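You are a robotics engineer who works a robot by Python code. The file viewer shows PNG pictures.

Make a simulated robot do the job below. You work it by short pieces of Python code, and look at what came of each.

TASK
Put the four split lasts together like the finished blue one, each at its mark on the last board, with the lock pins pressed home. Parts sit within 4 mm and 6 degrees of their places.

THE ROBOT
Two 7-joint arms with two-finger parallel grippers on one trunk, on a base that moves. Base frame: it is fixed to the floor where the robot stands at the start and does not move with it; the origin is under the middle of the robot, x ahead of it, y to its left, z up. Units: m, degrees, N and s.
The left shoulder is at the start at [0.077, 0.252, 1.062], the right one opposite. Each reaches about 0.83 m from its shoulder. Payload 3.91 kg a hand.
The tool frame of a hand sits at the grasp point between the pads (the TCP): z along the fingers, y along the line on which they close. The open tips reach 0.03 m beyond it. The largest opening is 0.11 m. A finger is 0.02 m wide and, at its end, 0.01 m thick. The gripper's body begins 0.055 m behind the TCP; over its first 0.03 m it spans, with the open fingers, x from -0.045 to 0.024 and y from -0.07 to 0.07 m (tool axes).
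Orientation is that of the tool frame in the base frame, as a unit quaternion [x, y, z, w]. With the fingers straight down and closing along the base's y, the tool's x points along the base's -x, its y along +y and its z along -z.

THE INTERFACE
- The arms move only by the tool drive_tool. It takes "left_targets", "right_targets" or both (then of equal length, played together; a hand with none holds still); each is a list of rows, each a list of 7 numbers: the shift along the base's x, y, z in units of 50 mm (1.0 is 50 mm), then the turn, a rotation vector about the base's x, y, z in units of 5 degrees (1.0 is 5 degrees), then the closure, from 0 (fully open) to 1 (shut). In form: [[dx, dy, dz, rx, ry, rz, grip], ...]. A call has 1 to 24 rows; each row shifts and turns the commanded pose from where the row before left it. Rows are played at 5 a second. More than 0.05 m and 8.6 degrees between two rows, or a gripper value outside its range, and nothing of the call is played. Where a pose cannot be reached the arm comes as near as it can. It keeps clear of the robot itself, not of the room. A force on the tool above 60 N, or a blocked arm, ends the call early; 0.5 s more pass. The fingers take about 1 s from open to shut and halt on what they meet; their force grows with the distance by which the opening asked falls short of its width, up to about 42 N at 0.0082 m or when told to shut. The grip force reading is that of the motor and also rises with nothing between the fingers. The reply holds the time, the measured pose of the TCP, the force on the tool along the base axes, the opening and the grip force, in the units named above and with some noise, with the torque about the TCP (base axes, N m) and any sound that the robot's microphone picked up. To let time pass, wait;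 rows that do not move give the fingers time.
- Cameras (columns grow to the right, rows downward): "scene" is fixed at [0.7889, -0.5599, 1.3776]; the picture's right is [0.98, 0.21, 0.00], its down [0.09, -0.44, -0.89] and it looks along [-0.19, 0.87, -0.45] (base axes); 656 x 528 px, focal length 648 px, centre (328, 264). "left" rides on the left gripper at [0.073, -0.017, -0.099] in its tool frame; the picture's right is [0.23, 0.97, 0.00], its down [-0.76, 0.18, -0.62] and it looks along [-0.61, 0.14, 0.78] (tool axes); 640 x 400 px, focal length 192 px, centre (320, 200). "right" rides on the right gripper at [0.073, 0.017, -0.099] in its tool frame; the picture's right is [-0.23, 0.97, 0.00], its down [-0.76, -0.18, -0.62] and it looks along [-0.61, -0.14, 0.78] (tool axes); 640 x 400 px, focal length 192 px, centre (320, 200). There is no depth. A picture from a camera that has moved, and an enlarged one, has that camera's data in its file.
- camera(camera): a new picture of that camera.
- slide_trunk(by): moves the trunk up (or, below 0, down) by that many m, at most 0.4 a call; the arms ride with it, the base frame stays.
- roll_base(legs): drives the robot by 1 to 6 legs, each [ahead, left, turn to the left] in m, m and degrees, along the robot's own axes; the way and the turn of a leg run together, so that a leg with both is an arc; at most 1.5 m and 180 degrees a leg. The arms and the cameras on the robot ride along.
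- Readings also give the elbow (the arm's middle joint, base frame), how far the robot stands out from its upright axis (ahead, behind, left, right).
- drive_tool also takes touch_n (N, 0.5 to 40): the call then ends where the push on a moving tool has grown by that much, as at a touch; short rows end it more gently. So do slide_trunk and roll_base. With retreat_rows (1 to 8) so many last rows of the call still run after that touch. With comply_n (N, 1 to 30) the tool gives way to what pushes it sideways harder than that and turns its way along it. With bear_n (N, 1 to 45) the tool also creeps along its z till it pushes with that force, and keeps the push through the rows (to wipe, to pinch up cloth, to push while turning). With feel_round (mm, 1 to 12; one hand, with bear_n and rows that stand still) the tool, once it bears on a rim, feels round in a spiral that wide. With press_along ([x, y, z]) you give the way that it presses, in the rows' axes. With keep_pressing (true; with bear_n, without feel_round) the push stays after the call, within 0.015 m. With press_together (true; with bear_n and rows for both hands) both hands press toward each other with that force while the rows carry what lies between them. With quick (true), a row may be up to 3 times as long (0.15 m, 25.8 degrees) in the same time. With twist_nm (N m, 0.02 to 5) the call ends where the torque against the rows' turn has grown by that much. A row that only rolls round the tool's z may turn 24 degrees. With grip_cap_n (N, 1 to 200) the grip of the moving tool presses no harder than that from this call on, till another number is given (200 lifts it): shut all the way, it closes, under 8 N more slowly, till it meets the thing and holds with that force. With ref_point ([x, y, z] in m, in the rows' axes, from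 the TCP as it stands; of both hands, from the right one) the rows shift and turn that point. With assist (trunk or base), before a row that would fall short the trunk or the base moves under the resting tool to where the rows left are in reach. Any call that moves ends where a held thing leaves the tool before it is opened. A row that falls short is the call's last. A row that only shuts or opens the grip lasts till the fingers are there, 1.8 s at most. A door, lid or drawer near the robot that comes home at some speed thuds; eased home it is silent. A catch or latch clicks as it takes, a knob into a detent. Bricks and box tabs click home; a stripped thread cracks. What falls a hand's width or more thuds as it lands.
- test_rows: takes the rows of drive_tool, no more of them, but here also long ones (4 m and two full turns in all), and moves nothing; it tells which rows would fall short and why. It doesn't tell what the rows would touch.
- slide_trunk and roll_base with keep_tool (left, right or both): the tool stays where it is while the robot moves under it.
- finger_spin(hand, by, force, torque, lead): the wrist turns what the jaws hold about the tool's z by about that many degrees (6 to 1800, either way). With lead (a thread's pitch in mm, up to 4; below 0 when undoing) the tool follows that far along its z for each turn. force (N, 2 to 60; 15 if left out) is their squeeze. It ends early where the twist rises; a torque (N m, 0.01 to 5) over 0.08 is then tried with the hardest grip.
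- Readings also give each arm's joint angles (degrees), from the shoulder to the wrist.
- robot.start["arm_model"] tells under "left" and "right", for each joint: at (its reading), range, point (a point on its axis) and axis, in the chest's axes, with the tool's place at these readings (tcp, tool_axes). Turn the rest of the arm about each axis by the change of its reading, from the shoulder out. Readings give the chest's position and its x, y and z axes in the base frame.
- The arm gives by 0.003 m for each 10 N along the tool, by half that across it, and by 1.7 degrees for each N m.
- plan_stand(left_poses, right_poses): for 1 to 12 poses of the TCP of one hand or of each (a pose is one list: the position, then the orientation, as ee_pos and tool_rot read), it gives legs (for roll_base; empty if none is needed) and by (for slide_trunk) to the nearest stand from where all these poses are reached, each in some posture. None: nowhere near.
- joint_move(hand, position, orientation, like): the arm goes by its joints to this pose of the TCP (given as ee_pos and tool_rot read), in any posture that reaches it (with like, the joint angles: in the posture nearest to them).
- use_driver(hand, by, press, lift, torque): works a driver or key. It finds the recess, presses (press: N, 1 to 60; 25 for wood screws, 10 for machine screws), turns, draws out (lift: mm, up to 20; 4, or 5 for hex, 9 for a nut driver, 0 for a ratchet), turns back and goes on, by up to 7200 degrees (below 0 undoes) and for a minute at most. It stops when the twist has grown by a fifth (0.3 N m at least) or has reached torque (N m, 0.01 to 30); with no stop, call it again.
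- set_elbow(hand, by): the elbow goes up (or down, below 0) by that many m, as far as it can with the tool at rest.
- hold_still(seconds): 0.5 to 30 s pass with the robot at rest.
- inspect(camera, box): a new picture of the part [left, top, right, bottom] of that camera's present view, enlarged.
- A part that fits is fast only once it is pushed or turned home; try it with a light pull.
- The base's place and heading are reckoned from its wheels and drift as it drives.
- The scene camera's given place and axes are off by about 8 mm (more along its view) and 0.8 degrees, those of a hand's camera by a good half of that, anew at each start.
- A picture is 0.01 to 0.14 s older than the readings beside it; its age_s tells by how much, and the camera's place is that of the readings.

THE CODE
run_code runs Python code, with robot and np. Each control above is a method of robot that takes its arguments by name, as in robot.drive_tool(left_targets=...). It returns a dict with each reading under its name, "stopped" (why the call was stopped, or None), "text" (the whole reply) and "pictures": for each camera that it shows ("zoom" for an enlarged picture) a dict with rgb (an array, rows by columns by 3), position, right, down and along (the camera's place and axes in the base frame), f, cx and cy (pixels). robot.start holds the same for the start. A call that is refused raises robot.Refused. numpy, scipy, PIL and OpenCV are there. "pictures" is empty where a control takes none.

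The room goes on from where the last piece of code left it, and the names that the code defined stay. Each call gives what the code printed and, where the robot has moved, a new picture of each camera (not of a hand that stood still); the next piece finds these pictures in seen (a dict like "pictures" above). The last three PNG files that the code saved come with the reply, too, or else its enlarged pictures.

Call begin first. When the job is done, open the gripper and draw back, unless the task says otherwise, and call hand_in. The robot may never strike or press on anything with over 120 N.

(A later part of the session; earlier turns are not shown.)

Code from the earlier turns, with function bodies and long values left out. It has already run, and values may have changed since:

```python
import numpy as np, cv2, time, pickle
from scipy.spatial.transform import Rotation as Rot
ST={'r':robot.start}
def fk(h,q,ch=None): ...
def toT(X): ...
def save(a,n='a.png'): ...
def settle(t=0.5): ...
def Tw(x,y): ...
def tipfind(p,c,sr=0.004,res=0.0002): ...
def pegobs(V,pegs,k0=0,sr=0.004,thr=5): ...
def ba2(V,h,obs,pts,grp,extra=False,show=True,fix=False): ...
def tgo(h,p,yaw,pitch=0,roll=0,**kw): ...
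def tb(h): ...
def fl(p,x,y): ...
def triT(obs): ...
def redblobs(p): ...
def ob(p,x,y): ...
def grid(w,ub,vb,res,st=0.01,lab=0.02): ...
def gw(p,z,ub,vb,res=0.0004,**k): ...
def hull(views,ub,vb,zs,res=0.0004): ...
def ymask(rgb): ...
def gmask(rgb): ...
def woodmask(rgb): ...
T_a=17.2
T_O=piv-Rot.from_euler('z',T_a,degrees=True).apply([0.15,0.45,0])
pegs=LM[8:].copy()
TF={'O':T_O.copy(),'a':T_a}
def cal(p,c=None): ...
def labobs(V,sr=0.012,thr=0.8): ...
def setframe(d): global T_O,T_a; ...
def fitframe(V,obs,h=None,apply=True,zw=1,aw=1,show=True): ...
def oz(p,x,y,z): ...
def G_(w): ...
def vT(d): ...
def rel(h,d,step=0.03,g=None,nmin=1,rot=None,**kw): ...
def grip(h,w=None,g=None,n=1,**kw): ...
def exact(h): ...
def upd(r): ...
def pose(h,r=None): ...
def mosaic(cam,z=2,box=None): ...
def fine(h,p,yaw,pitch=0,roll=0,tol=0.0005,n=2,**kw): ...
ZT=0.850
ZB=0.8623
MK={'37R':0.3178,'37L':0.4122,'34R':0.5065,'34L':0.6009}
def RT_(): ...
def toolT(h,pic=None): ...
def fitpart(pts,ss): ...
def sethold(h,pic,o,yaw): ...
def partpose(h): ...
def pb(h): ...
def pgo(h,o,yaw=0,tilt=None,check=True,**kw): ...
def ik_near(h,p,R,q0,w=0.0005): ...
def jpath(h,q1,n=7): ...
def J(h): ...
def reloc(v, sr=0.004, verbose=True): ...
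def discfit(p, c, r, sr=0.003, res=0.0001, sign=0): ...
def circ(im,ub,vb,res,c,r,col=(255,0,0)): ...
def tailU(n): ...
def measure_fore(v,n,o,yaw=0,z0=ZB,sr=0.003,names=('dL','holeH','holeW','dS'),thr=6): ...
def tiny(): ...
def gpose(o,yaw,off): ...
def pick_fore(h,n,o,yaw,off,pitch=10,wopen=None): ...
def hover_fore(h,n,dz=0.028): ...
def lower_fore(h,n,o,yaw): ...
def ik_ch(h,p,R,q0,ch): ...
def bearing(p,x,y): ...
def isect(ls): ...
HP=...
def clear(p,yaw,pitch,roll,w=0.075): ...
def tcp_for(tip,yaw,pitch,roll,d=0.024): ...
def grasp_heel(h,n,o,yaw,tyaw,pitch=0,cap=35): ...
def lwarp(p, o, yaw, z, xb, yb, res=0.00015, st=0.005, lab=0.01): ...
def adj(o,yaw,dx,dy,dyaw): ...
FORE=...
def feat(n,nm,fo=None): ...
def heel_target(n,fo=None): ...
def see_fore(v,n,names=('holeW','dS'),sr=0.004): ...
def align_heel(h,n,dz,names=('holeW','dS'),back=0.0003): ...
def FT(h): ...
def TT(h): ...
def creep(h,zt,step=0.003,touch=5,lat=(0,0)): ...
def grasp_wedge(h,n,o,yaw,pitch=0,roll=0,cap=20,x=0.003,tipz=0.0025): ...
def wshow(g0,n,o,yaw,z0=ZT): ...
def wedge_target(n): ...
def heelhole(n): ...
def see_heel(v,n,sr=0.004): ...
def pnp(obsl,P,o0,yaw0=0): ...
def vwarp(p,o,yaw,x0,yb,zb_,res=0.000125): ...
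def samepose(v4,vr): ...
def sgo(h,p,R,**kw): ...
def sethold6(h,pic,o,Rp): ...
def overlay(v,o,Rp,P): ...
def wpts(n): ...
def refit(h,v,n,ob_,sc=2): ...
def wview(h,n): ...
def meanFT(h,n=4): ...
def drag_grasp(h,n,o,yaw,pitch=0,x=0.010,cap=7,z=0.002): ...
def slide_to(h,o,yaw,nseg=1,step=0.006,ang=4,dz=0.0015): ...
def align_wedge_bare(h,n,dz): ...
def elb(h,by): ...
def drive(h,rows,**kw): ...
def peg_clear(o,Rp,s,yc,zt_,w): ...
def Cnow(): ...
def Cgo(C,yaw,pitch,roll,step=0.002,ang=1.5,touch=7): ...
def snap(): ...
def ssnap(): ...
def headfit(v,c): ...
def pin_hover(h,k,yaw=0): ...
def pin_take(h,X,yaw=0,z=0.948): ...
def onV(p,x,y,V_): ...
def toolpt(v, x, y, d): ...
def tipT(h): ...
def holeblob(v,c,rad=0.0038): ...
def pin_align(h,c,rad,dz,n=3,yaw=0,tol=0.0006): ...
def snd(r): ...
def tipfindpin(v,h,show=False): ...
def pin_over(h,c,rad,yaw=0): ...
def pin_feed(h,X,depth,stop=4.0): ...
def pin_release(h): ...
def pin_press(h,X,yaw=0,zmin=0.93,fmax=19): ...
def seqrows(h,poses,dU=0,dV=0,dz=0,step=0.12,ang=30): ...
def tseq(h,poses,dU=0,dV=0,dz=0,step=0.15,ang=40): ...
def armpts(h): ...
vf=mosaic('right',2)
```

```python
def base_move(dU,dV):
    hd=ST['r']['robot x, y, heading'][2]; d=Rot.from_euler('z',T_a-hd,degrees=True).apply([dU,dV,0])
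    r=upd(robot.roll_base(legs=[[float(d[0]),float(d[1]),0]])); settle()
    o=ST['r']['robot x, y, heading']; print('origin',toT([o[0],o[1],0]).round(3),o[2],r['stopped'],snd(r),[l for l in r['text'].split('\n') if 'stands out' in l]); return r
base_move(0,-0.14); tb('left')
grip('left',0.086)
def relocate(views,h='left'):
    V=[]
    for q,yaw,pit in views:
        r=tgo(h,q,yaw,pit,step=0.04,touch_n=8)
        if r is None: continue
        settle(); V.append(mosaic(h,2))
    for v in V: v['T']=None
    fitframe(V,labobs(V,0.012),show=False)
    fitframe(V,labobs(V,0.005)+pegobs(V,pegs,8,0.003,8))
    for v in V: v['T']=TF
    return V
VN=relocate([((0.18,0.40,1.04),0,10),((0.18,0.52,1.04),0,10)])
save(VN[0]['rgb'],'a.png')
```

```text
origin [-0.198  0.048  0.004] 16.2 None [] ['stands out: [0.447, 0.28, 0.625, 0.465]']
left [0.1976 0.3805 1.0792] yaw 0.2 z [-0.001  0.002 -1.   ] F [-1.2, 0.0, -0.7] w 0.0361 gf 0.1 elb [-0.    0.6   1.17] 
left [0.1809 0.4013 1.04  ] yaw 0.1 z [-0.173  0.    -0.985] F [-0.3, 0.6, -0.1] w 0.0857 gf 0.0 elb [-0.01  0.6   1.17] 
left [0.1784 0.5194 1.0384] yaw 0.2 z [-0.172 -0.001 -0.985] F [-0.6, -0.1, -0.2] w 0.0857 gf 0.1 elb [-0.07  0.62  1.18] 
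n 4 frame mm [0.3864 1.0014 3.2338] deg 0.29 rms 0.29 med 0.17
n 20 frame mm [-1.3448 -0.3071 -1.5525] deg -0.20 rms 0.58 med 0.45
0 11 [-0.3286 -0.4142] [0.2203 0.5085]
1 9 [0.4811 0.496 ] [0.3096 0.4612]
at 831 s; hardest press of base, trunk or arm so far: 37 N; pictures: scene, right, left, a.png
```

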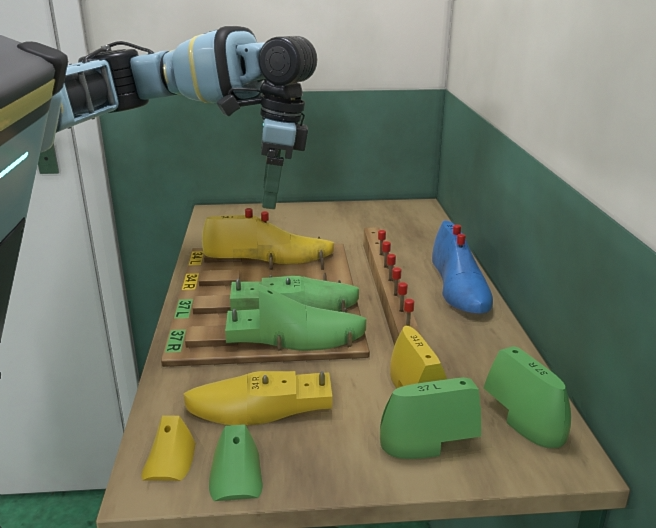

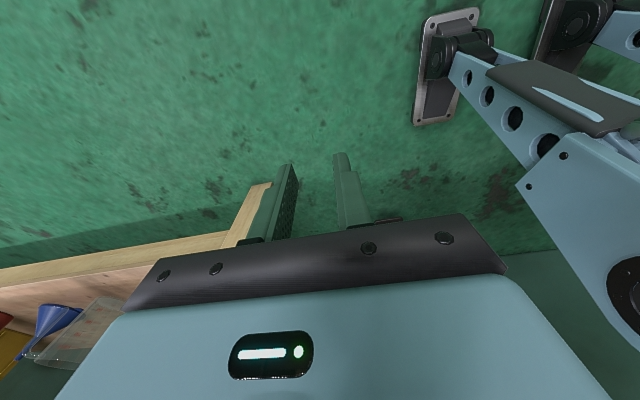

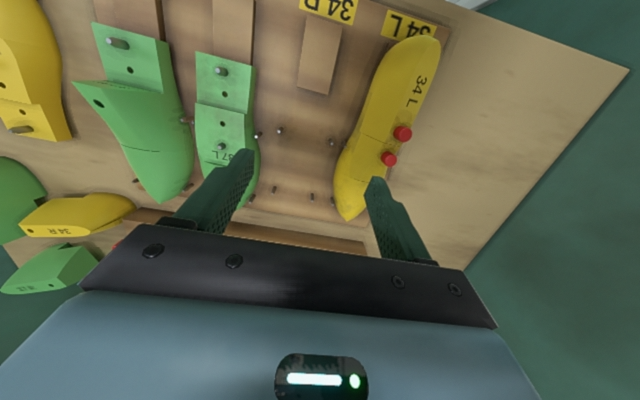

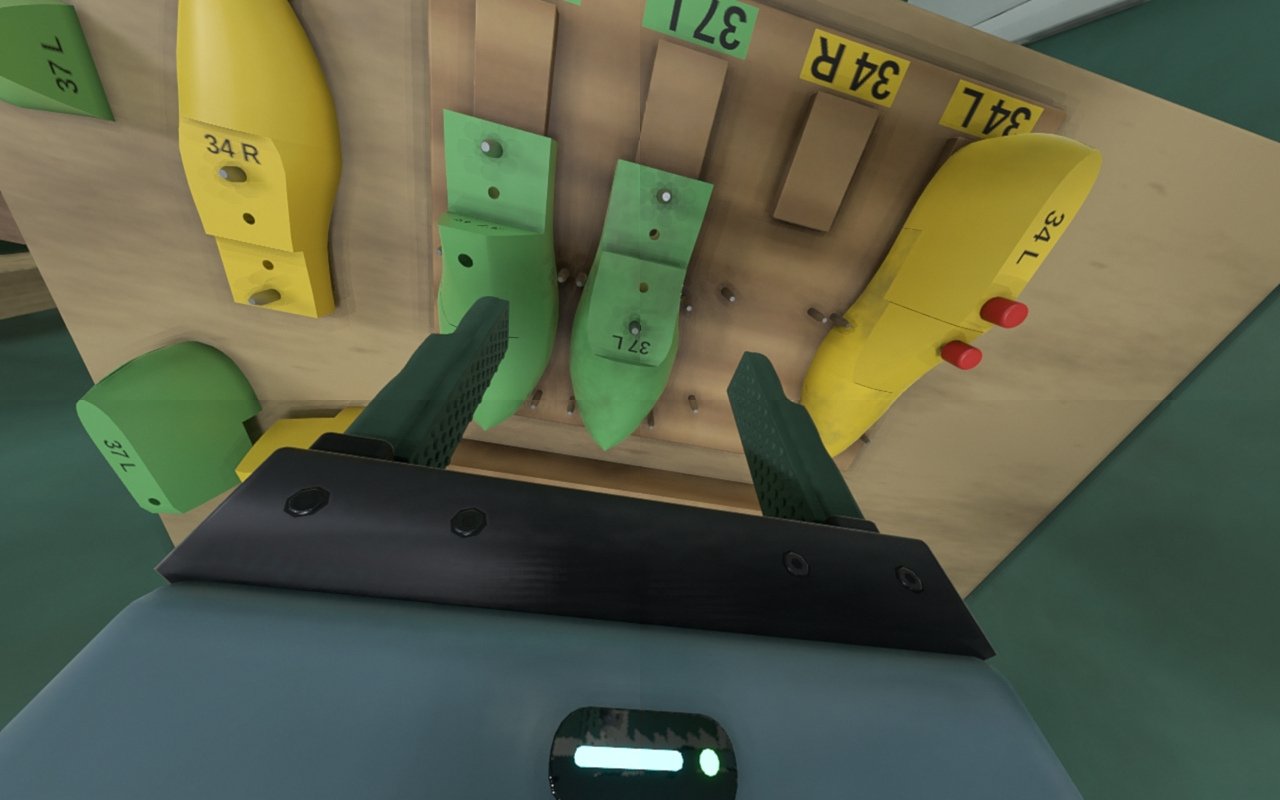

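```python
for q,yaw,pit in [((0.27,0.50,1.0),0,5),((0.14,0.48,1.02),0,12),((0.14,0.34,1.02),0,12)]:
    r=tgo('left',q,yaw,pit,step=0.04,touch_n=8)
    if r is not None: settle(); VN.append(mosaic('left',2))
for v in VN: v['T']=None
fitframe(VN,labobs(VN,0.005)+pegobs(VN,pegs,8,0.003,8))
for v in VN: v['T']=TF
print(T_O,T_a)
r=tgo('left',(0.24,0.19,1.04),0,5,step=0.04,touch_n=8); settle(); print(J('left'))
Q1=mosaic('left',2); save(Q1['rgb'],'a.png')
o34,y34=measure_fore(Q1,'34R',(0.244,0.173),180,ZT,sr=0.008,thr=5)
save(gw(Q1,ZT+0.012,[0.0,0.30],[-0.01,0.29],0.0004),'b.png')
```

```text
left [0.27   0.5007 1.0016] yaw -0.4 z [-0.091  0.001 -0.996] F [-0.1, -0.6, -0.2] w 0.0857 gf 0.0 elb [-0.    0.6   1.16] 
left [0.1405 0.4793 1.0194] yaw -0.1 z [-0.21   0.006 -0.978] F [-0.8, -0.1, 0.5] w 0.0857 gf 0.2 elb [-0.09  0.63  1.18] 
left [0.14   0.34   1.0207] yaw -0.1 z [-0.21  -0.003 -0.978] F [0.6, 0.1, 0.9] w 0.0857 gf 0.0 elb [0.01 0.59 1.15] 
n 55 frame mm [-0.3629 -0.0946 -0.0477] deg -0.09 rms 0.71 med 0.43
0 11 [-0.3914 -0.7057] [0.2554 0.5563]
1 9 [0.3052 0.2   ] [0.375 0.536]
2 9 [0.925  1.4091] [0.2726 0.6083]
3 11 [0.1229 0.2281] [0.2203 0.4582]
4 15 [-0.3275 -0.2659] [0.2363 0.3882]
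[ 0.457  -0.1431 -0.0024] 16.42999024759853
left [0.24   0.1901 1.0391] yaw 0.5 z [-0.084 -0.001 -0.996] F [0.4, -0.2, 0.4] w 0.0857 gf 0.1 elb [0.14 0.47 1.17] 
[105.6, 35.9, -76.8, 109.2, 93.9, -102.2, 74.3]
   dL [0.2361 0.1757 0.896 ] 6.5
   holeH [0.2171 0.1758 0.8779] 7.3
   holeW [0.1891 0.1756 0.8842] 10.6
   dS [0.1658 0.1756 0.8942] 12.1
scale 0.9936812345109501 origin [0.2475 0.1757] yaw -179.89428368686953
at 857 s; hardest press of base, trunk or arm so far: 37 N; pictures: scene, left, a.png, b.png
```

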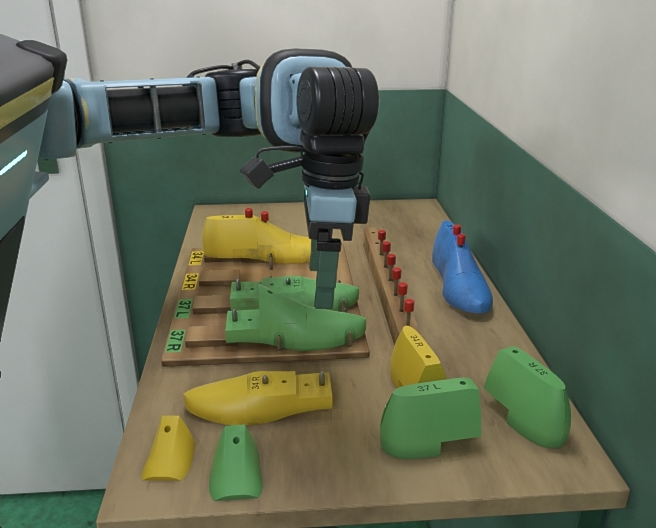

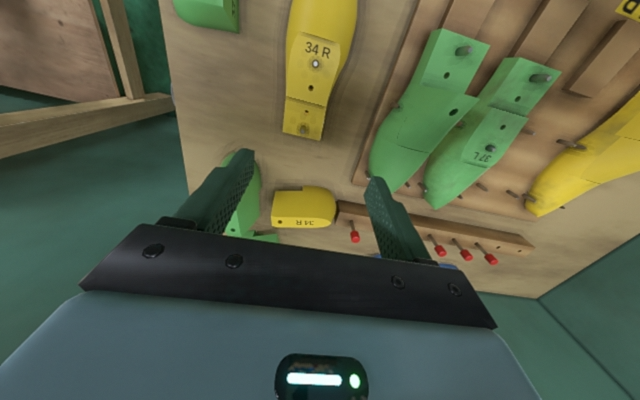

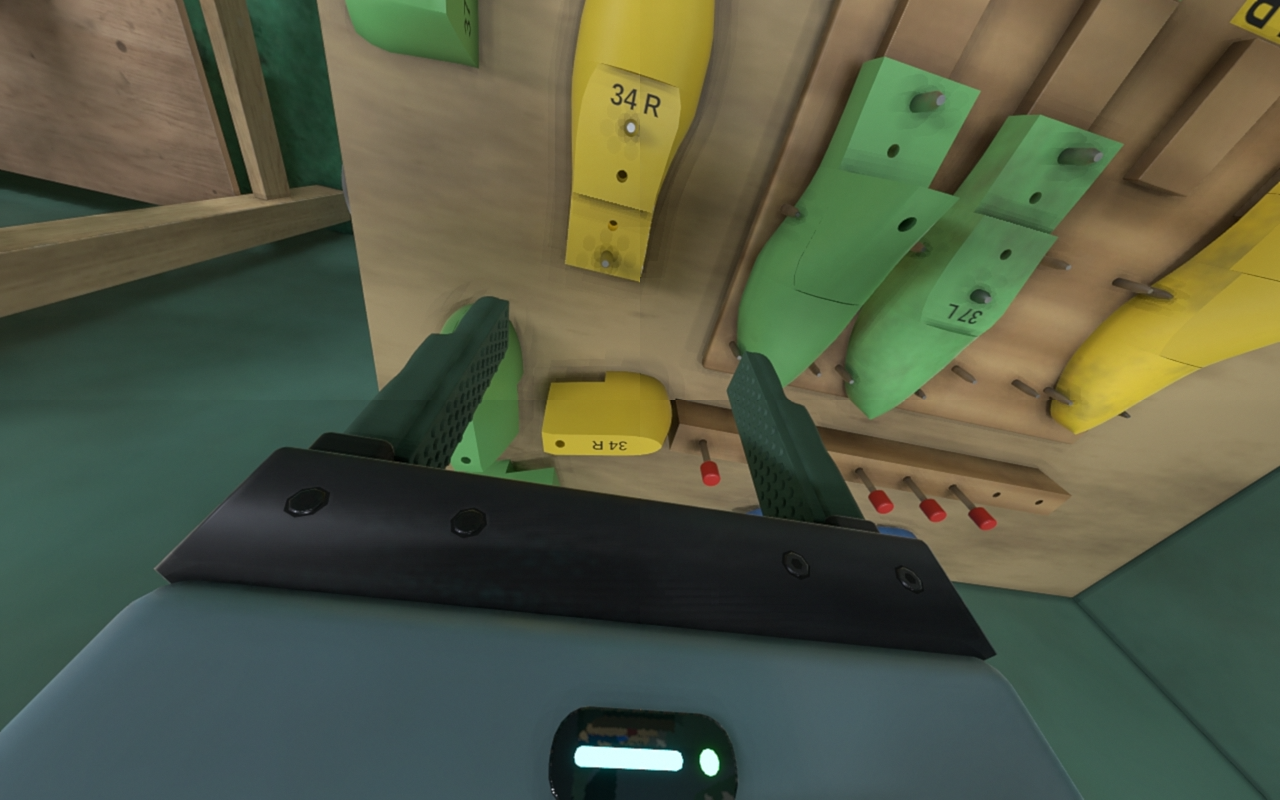

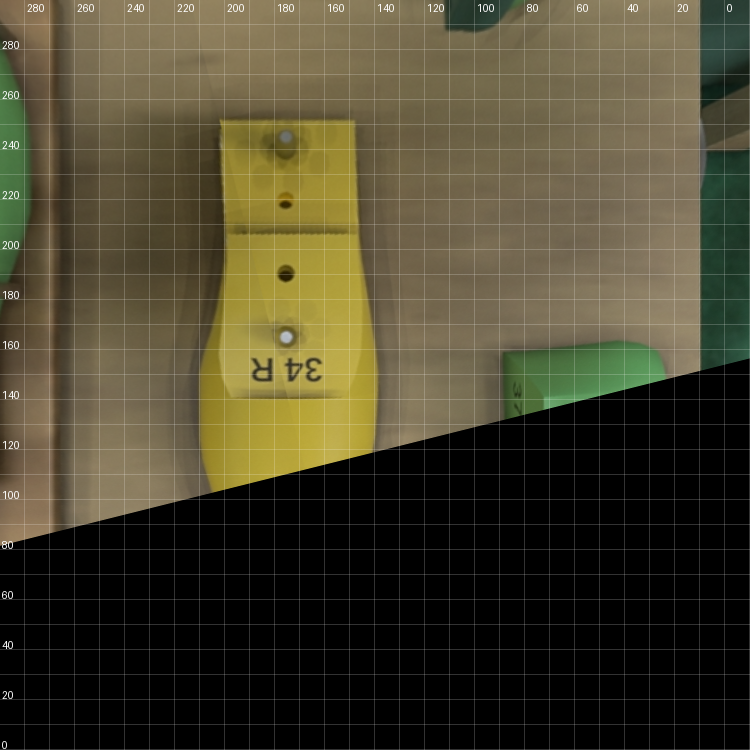

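```python
print(tseq('left',[((0.22,0.19,1.03),-90,0,0),((0.15,0.175,0.98),-179.5,10,0),((0.1375,0.1747,0.887),-179.9,10,0),((0.1375,0.1747,1.02),-179.9,10,0),((0.22,0.30,1.04),-90,5,0),((0.213,0.5065,1.02),0,10,0),((0.213,0.5065,0.90),0,10,0)]))
r=tgo('left',(0.22,0.19,1.03),-90,0,step=0.04); print(J('left'))
r=tgo('left',(0.15,0.175,0.98),-179.5,10,step=0.04); settle(); print(J('left'))
Q2=mosaic('left',2); save(Q2['rgb'],'a.png')
o34,y34=measure_fore(Q2,'34R',o34,180,ZT,sr=0.005,thr=5)
save(gw(Q2,ZT+0.012,[0.0,0.30],[-0.01,0.29],0.0004),'b.png')
```

```text
([3, 6, 7, 8, 11, 14, 15], 'every row is in reach')
left [0.2202 0.1885 1.0309] yaw -90.2 z [ 0.001  0.002 -1.   ] F [0.4, 0.0, 0.3] w 0.0857 gf 0.1 elb [0.13 0.48 1.16] 
[103.7, 37.6, -75.7, 117.4, 89.1, -101.4, -11.0]
left [0.1492 0.1756 0.9799] yaw -179.4 z [ 0.175  0.002 -0.985] F [-0.8, 0.2, 0.2] w 0.0857 gf 0.1 elb [0.13 0.48 1.15] 
[102.6, 38.6, -85.9, 136.9, 74.3, -95.6, -82.1]
   dL [0.2392 0.1766 0.896 ] 12.5
   holeH [0.22   0.1764 0.8779] 12.0
   holeW [0.1919 0.1764 0.8842] 12.3
   dS [0.1686 0.1765 0.8942] 9.4
scale 0.9976655768603188 origin [0.2504 0.1765] yaw -179.97951151051808
at 863 s; hardest press of base, trunk or arm so far: 37 N; pictures: scene, left, a.png, b.png
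```

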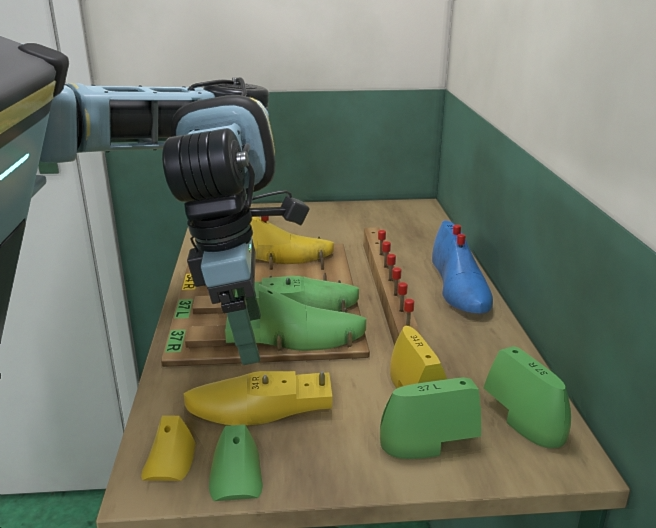

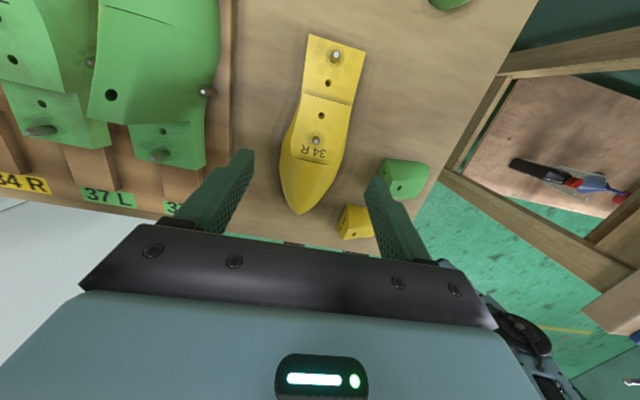

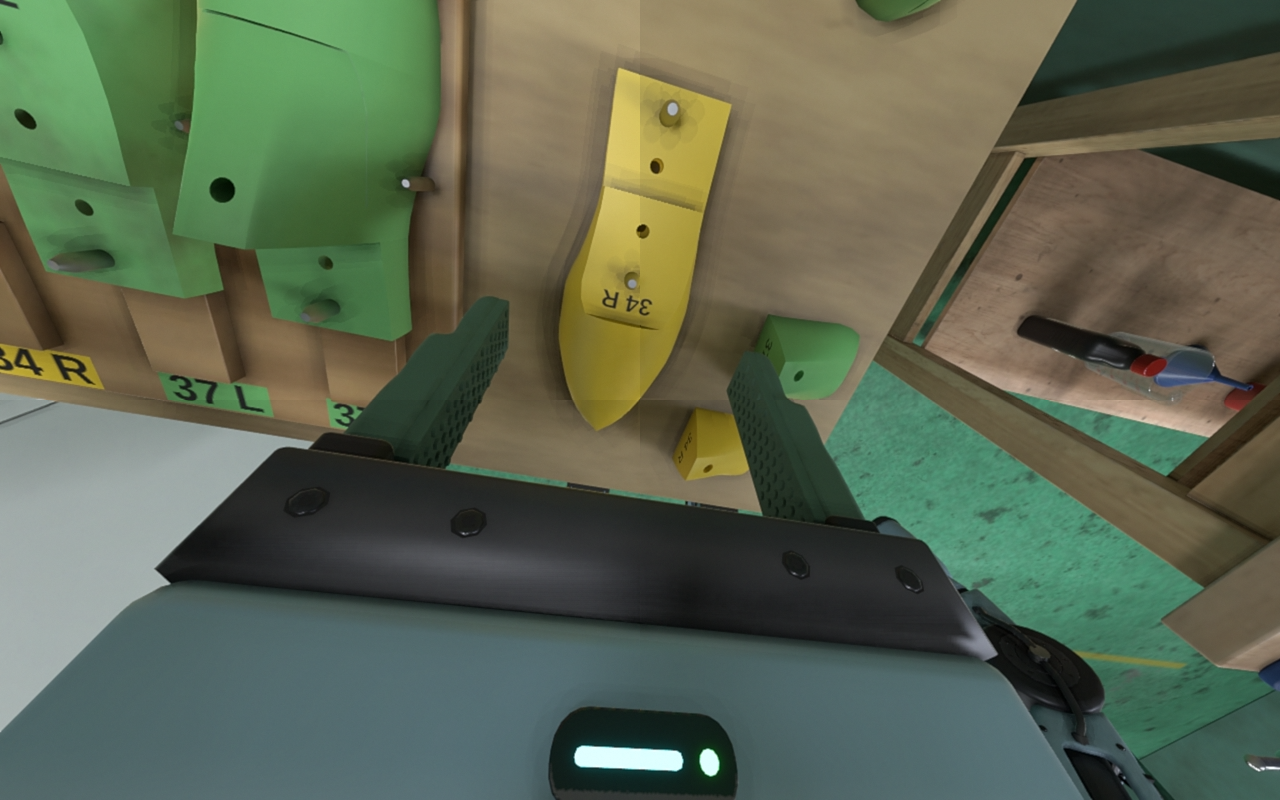

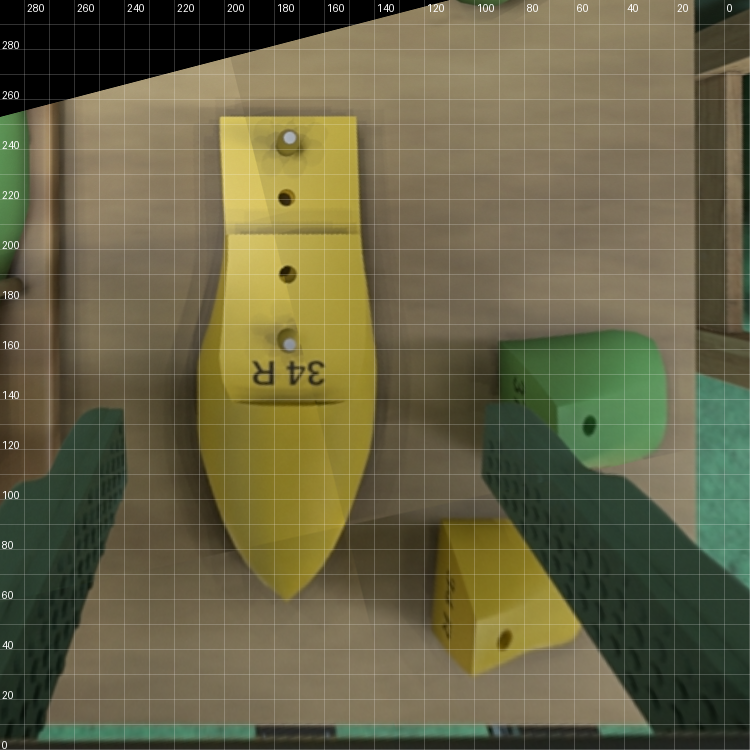

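```python
ok=pick_fore('left','34R',np.array([0.2492,0.1762]),-179.95,[0.110,0.001,0.0372]); print(ok)
save(mosaic('left',2)['rgb'],'a.png')
```

```text
left [0.1394 0.175  0.9213] yaw 179.8 z [ 0.173  0.001 -0.985] F [-0.6, 0.6, -0.2] w 0.0857 gf 0.0 elb [0.12 0.48 1.11] 
left [0.1396 0.1758 0.8864] yaw -179.9 z [ 0.172 -0.003 -0.985] F [0.0, 0.7, 0.3] w 0.0857 gf 0.1 elb [0.11 0.48 1.1 ] 
left [0.1394 0.1763 0.8864] yaw -180.0 z [ 0.172 -0.003 -0.985] F [0.5, 0.8, 0.7] w 0.0721 gf 26.9 elb [0.12 0.48 1.09] 
   holeH [0.2204 0.1781 0.8779] 13.2
   holeW [0.1924 0.178  0.8842] 14.3
   dS [0.1692 0.1781 0.8942] 9.6
scale 0.9969996787951454 origin [0.2509 0.178 ] yaw 179.97808862021114
tcp in part [0.1125 0.0017 0.0366]
left [0.1394 0.177  0.9015] yaw -179.9 z [ 0.17  -0.003 -0.985] F [-0.5, 0.7, -2.9] w 0.0721 gf 27.5 elb [0.12 0.49 1.11] 
True
at 870 s; hardest press of base, trunk or arm so far: 37 N; pictures: scene, left, a.png
```

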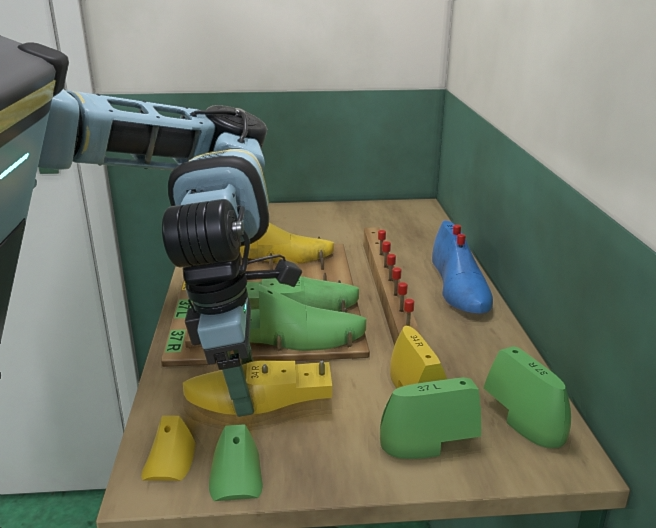

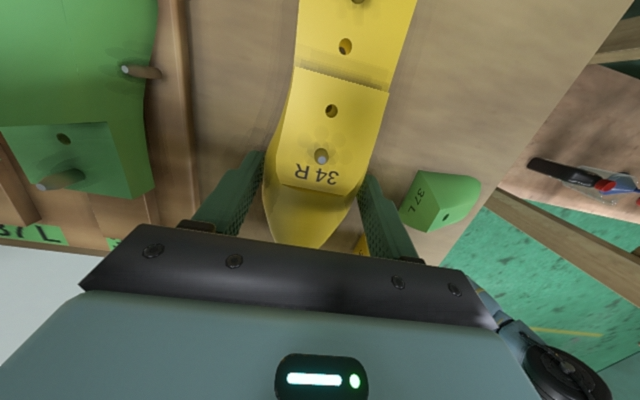

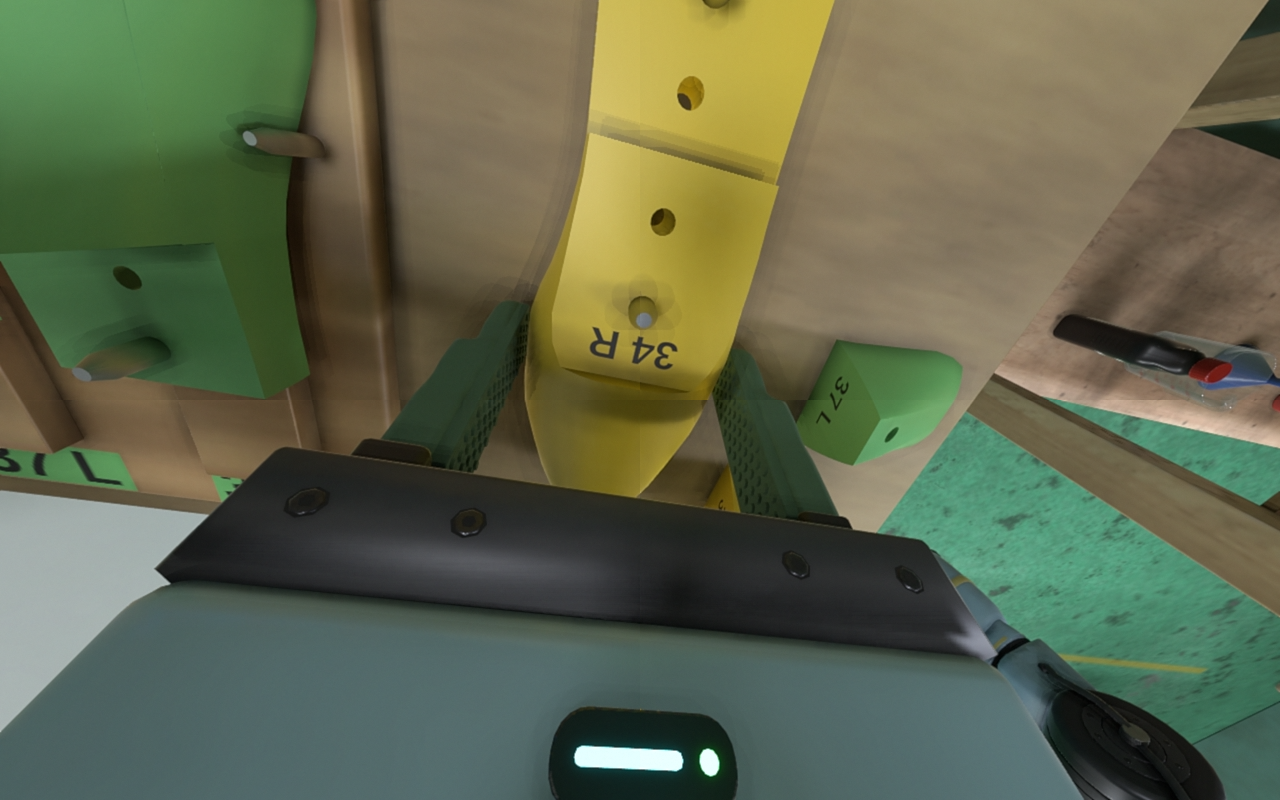

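```python
r=tgo('left',(0.15,0.177,1.03),-179.9,10,step=0.025)
r=tgo('left',(0.23,0.25,1.04),-90,10,step=0.03,ang=6)
r=tgo('left',(0.225,0.42,1.04),0,10,step=0.03,ang=6)
r=pgo('left',[tailU('34R'),MK['34R'],ZB+0.11],0,step=0.03); print(J('left'))
r=pgo('left',[tailU('34R'),MK['34R'],ZB+0.05],0,step=0.01,touch_n=5)
v,o2,y2=hover_fore('left','34R'); save(v['rgb'],'a.png'); tb('left')
```

```text
left [0.1507 0.1768 1.0313] yaw -180.0 z [ 0.168 -0.004 -0.986] F [0.4, -0.2, -2.5] w 0.0721 gf 27.3 elb [0.13 0.48 1.18] 
left [0.2309 0.2506 1.0392] yaw -90.0 z [-0.006  0.179 -0.984] F [0.1, -0.9, -3.2] w 0.0721 gf 26.8 elb [0.12 0.5  1.22] 
left [0.2257 0.418  1.0395] yaw 0.2 z [-0.179  0.    -0.984] F [0.4, -0.2, -2.2] w 0.0721 gf 27.3 elb [0.01 0.6  1.2 ] 
part [0.1015 0.5078 0.9728] ypr [-0.13 -0.11  0.17] F [-0.4, -0.4, -2.3] w 0.0721
[111.7, 77.0, -90.0, 103.3, 94.3, -99.5, 26.8]
part [0.103  0.5064 0.9119] ypr [-0.11 -0.09  0.14] F [0.1, 1.0, -3.2] w 0.0721
part [0.1025 0.5058 0.8901] ypr [ 0.43 -0.07 -0.31] F [0.2, -0.9, -1.8] w 0.0721
reloc n 5 [ 0.5  1.3 -0.1] [-0.06  0.05 -0.2 ] rms 0.35
   holeH [0.1336 0.5071 0.9182] 11.3
   holeW [0.1616 0.5073 0.9245] 10.8
   dS [0.1849 0.5074 0.9345] 8.6
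scale 0.9971739674790521 origin [0.1031 0.507 ] yaw 0.30150700032802036
left [0.2152 0.5082 0.9273] yaw 0.5 z [-0.169 -0.003 -0.986] F [-0.1, 0.2, -2.8] w 0.0721 gf 27.6 elb [-0.04  0.61  1.17]
at 884 s; hardest press of base, trunk or arm so far: 37 N; pictures: scene, left, a.png
```

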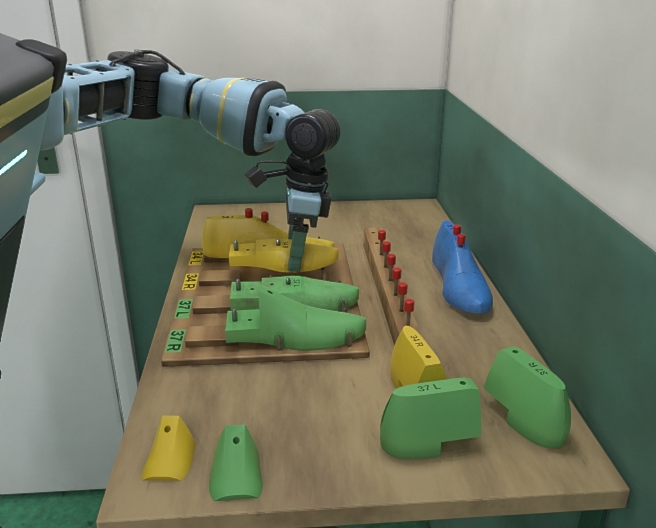

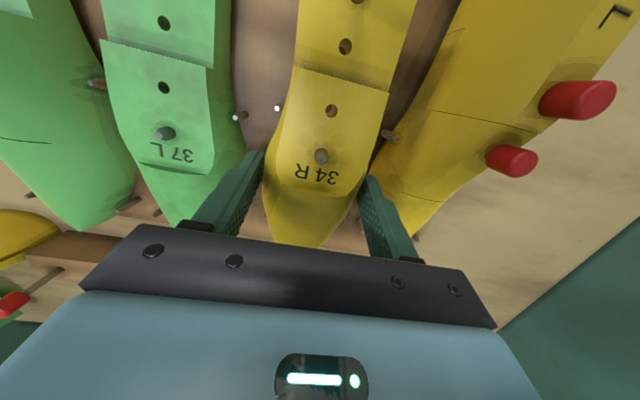

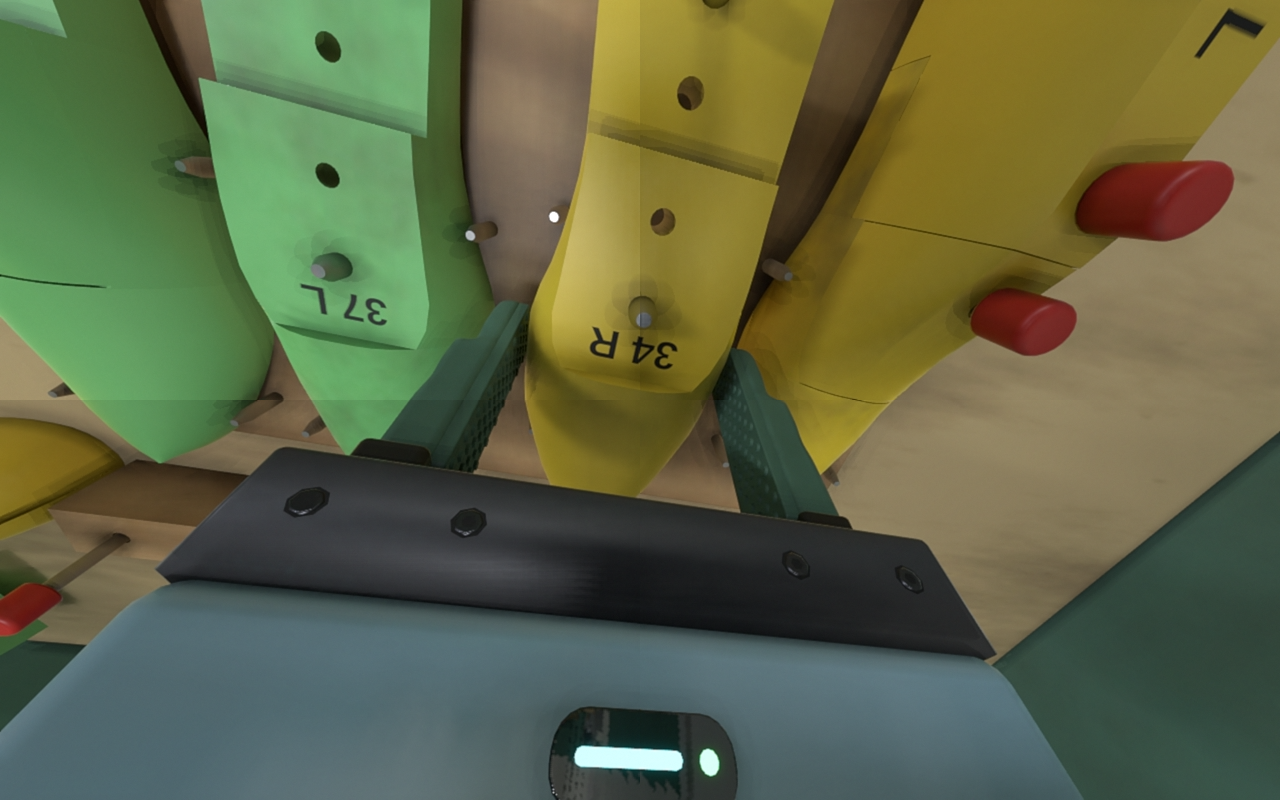

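```python
res_=lower_fore('left','34R',o2+[0,0.0004],y2); print(res_); print(FT('left'),TT('left'))
save(mosaic('left',2)['rgb'],'a.png')
```

```text
part [0.103  0.5041 0.8665] ypr [ 0.01 -0.14 -0.29] F [-0.2, 1.7, -2.8] w 0.0721
reloc n 5 [0.3 1.2 0.3] [ 0.06  0.03 -0.26] rms 0.18
   holeH [0.1337 0.5055 0.895 ] 10.6
   holeW [0.1617 0.5055 0.9013] 10.6
   dS [0.1849 0.5054 0.9113] 8.4
scale 0.9968939793833465 origin [0.1032 0.5056] yaw -0.17925300302059105
STOPPED stopped in row 7 (left hand): the force on the tool changed by as much as w
part [0.1024 0.5044 0.8621] ypr [-0.12 -0.16 -0.34] F [-0.4, -0.9, -1.1] w 0.0721
reloc n 6 [-0.   1.2  0.6] [ 0.04  0.04 -0.19] rms 0.17
   holeH [0.1325 0.5062 0.8902] 11.0
   holeW [0.1607 0.5062 0.8965] 10.9
   dS [0.1841 0.506  0.9065] 8.1
scale 1.003335298604824 origin [0.1022 0.5064] yaw -0.2821969264311038
(array([0.1022, 0.5064]), np.float64(-0.2821969264311038))
[-0.6 -0.8 -1.1] [-0.01 -0.01 -0.01]
at 890 s; hardest press of base, trunk or arm so far: 37 N; pictures: scene, left, a.png
```

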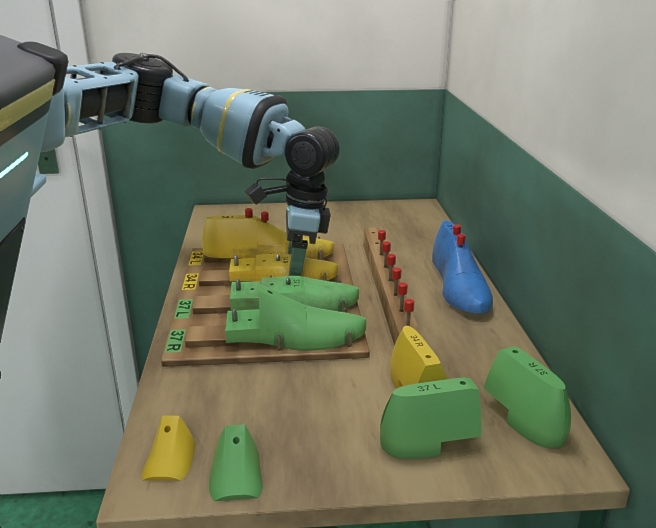

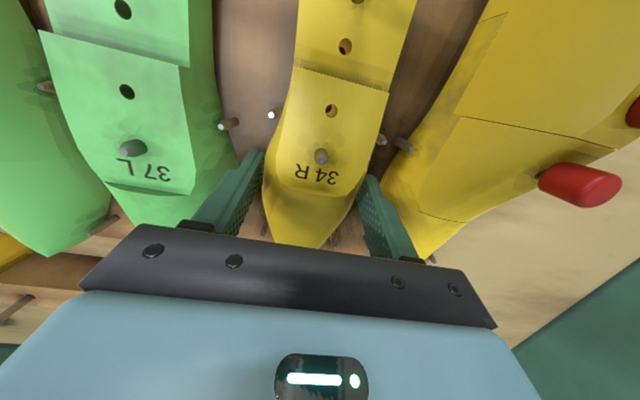

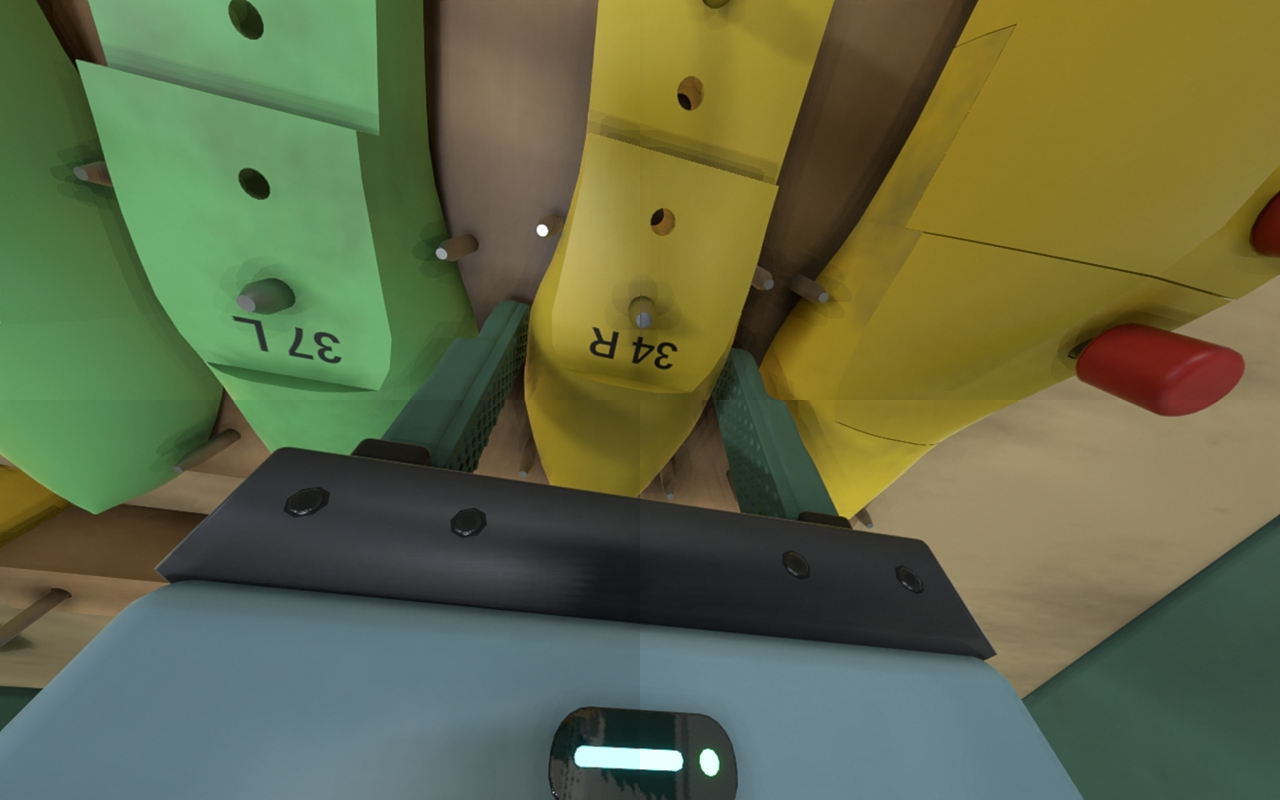

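```python
rel('left',[0,0,-0.0006]); settle(); print(FT('left'))
grip('left',0.0745,n=2); grip('left',0.079,n=2); settle(); print(FT('left'),ST['r']['left_gripper_width'])
r=rel('left',[0,0,0.03],step=0.004,touch_n=4); r=rel('left',[0,0,0.07],step=0.02,touch_n=5)
r=tgo('left',(0.20,0.50,1.005),0,5,step=0.02); settle()
v=reloc(mosaic('left',2)); save(v['rgb'],'a.png')
FORE['34R']=measure_fore(v,'34R',(0.1022,0.5064),0,ZB)
r=tgo('left',(0.205,0.40,1.005),0,5,step=0.02); settle()
v=reloc(mosaic('left',2)); save(v['rgb'],'b.png')
print(measure_fore(v,'37L',FORE['37L'][0],0,ZB)); print(measure_fore(v,'37R',FORE['37R'][0],0,ZB,names=('dL','holeH')))
```

```text
[-0.1  0.3 -0.2]
[-0.6 -0.2 -0.1] 0.0791
left [0.1999 0.4992 1.0055] yaw 0.0 z [-0.09  -0.003 -0.996] F [-0.4, 0.1, -1.3] w 0.0791 gf 0.0 elb [-0.06  0.63  1.19] 
reloc n 6 [-0.4  0.4  0.8] [ 0.08  0.02 -0.2 ] rms 0.18
   dL [0.1134 0.5062 0.9083] 9.2
   holeH [0.1326 0.5064 0.8902] 10.7
   holeW [0.1608 0.5062 0.8965] 9.6
   dS [0.184  0.5061 0.9065] 6.1
scale 0.9992325437792223 origin [0.1022 0.5064] yaw -0.16676290902866936
left [0.2036 0.3996 1.0041] yaw 0.0 z [-0.09  -0.001 -0.996] F [-0.3, 0.4, -0.7] w 0.0791 gf 0.1 elb [-0.01  0.6   1.19] 
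reloc n 9 [-0.2  1.3 -0.2] [ 0.04 -0.03 -0.31] rms 0.19
   dL [0.1214 0.4116 0.9106] 15.2
   holeH [0.1426 0.4117 0.8926] 9.4
   holeW [0.1735 0.4118 0.8997] 7.5
   dS [0.199  0.4118 0.9098] 8.7
scale 0.9961904152593919 origin [0.1091 0.4116] yaw 0.11619021922885674
(array([0.1091, 0.4116]), np.float64(0.11619021922885674))
   dL [0.1205 0.317  0.9106] 10.4
   holeH [0.1417 0.3169 0.8926] 11.0
scale 0.9944616549502424 origin [0.1082 0.317 ] yaw -0.11454293805915587
(array([0.1082, 0.317 ]), np.float64(-0.11454293805915587))
at 901 s; hardest press of base, trunk or arm so far: 37 N; pictures: scene, left, a.png, b.png
```

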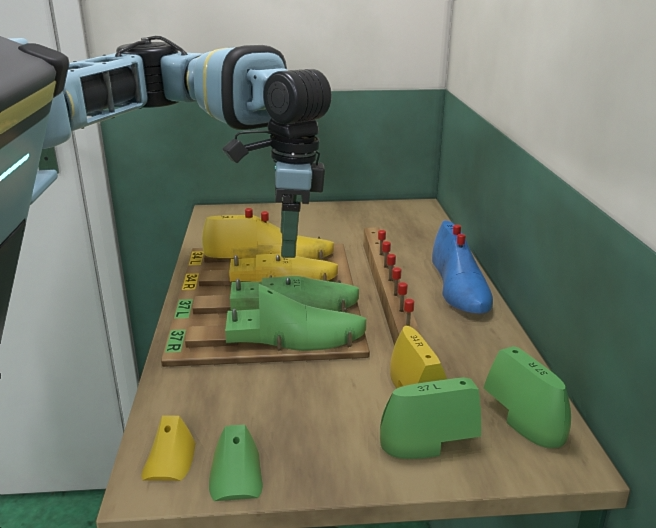

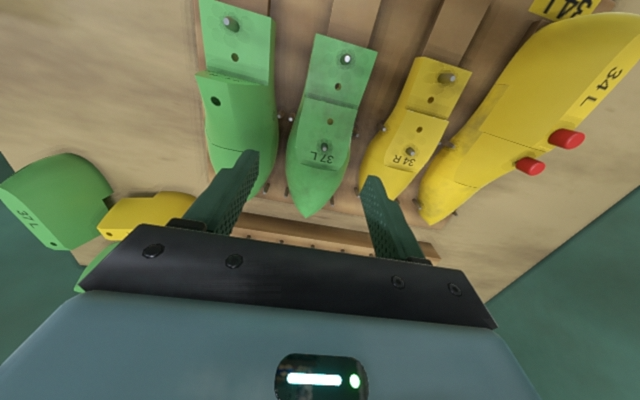

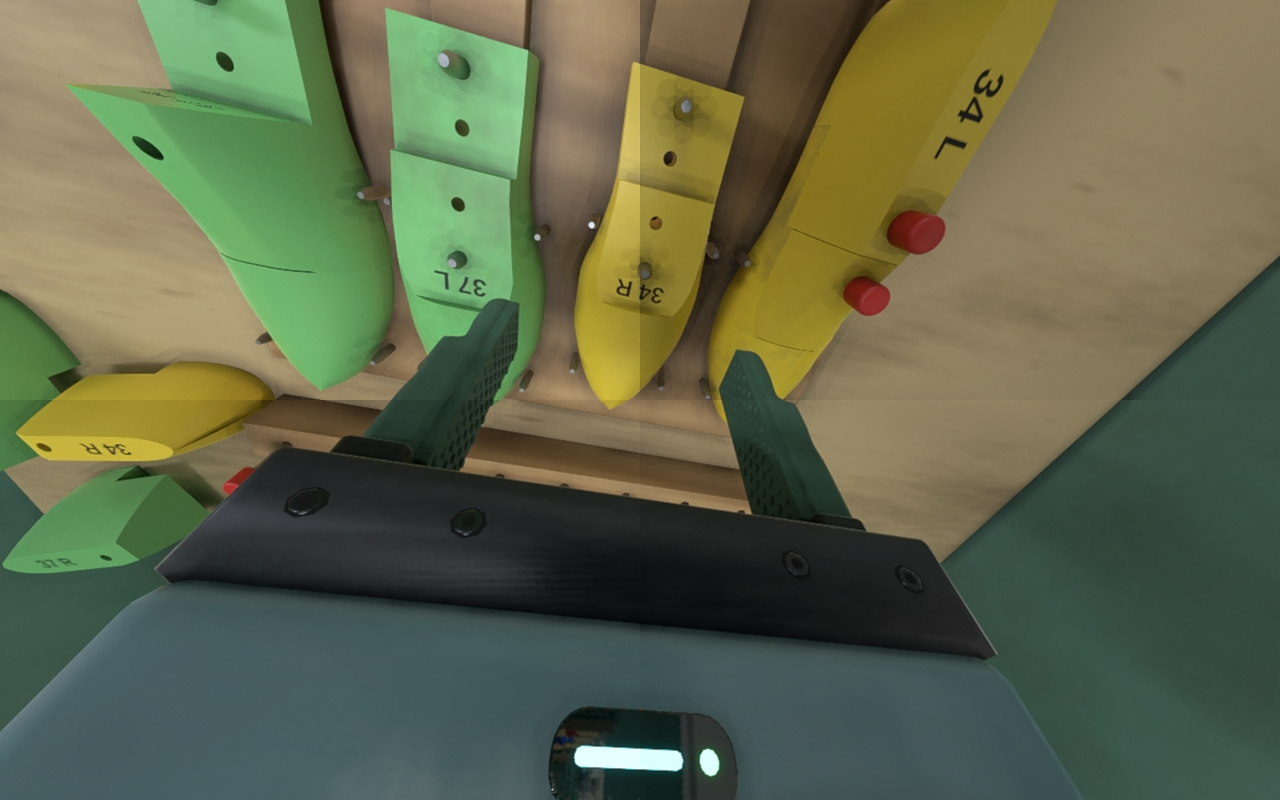

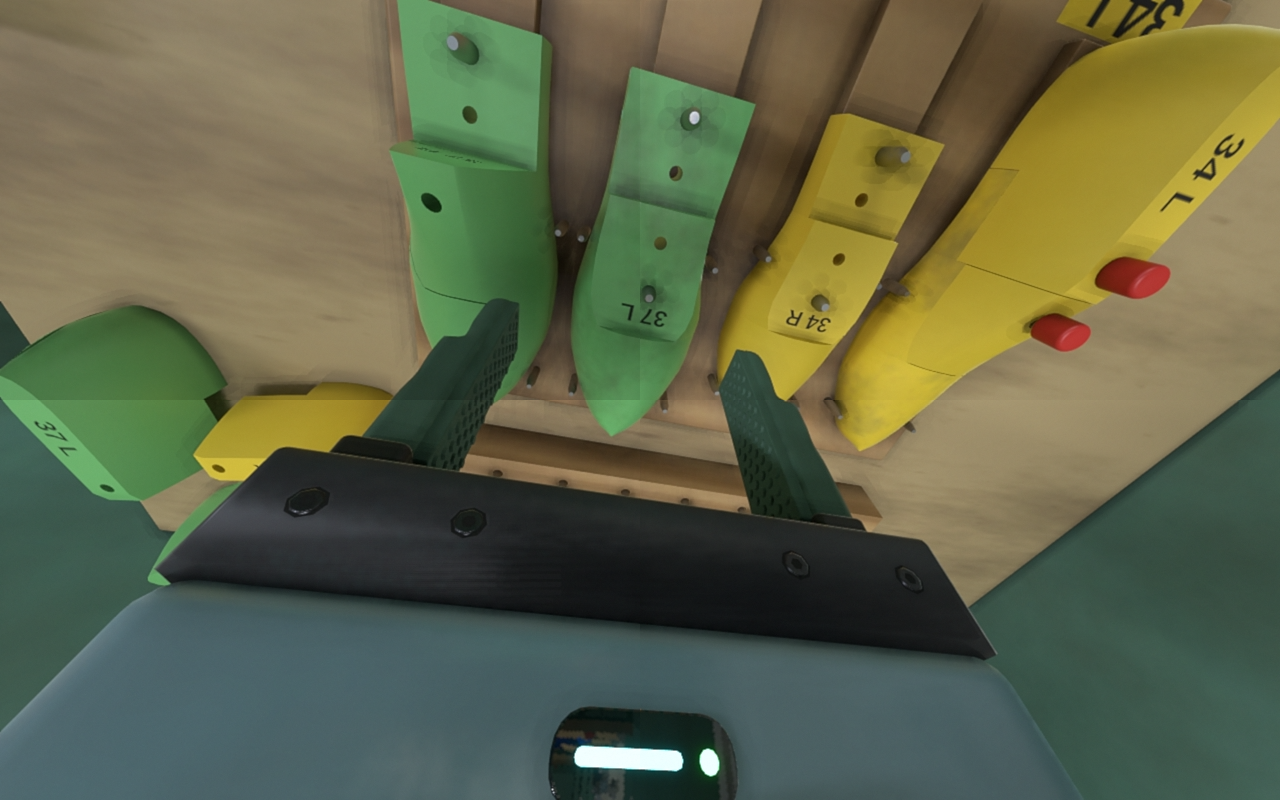

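```python
FORE['37L']=(np.array([0.1091,0.4114]),0.15); FORE['37R']=(np.array([0.1082,0.3167]),0.1)
r=tgo('left',(0.30,0.25,1.04),0,0,step=0.04)
r=tgo('left',(0.41,0.16,1.03),0,0,step=0.04); settle(); print(J('left'))
Q3=mosaic('left',2); save(Q3['rgb'],'a.png')
save(np.hstack([gw(Q3,z,[0.28,0.58],[0.02,0.30],0.0004) for z in (ZT+0.0658,ZT+0.0724)]),'b.png')
print(HP)
```

```text
left [0.3009 0.2506 1.0401] yaw -0.1 z [ 0.     0.006 -1.   ] F [0.1, 0.1, -0.3] w 0.0791 gf 0.0 elb [0.12 0.5  1.21] 
left [0.4089 0.1597 1.0295] yaw -0.2 z [ 0.002 -0.006 -1.   ] F [0.1, 0.1, 0.0] w 0.0791 gf 0.2 elb [0.18 0.37 1.2 ] 
[113.6, 17.2, -88.6, 64.6, 91.2, -92.5, 47.5]
[[-0.045 -0.072 -0.055]
 [-0.045 -0.072 -0.1  ]
 [-0.045  0.072 -0.055]
 [-0.045  0.072 -0.1  ]
 [ 0.024 -0.072 -0.055]
 [ 0.024 -0.072 -0.1  ]
 [ 0.024  0.072 -0.055]
 [ 0.024  0.072 -0.1  ]
 [-0.07  -0.07  -0.19 ]
 [-0.07   0.07  -0.19 ]
 [ 0.07  -0.07  -0.19 ]
 [ 0.07   0.07  -0.19 ]
 [ 0.105 -0.04  -0.09 ]
 [ 0.105 -0.04  -0.13 ]
 [ 0.105  0.04  -0.09 ]
 [ 0.105  0.04  -0.13 ]]
at 905 s; hardest press of base, trunk or arm so far: 37 N; pictures: scene, left, a.png, b.png
```

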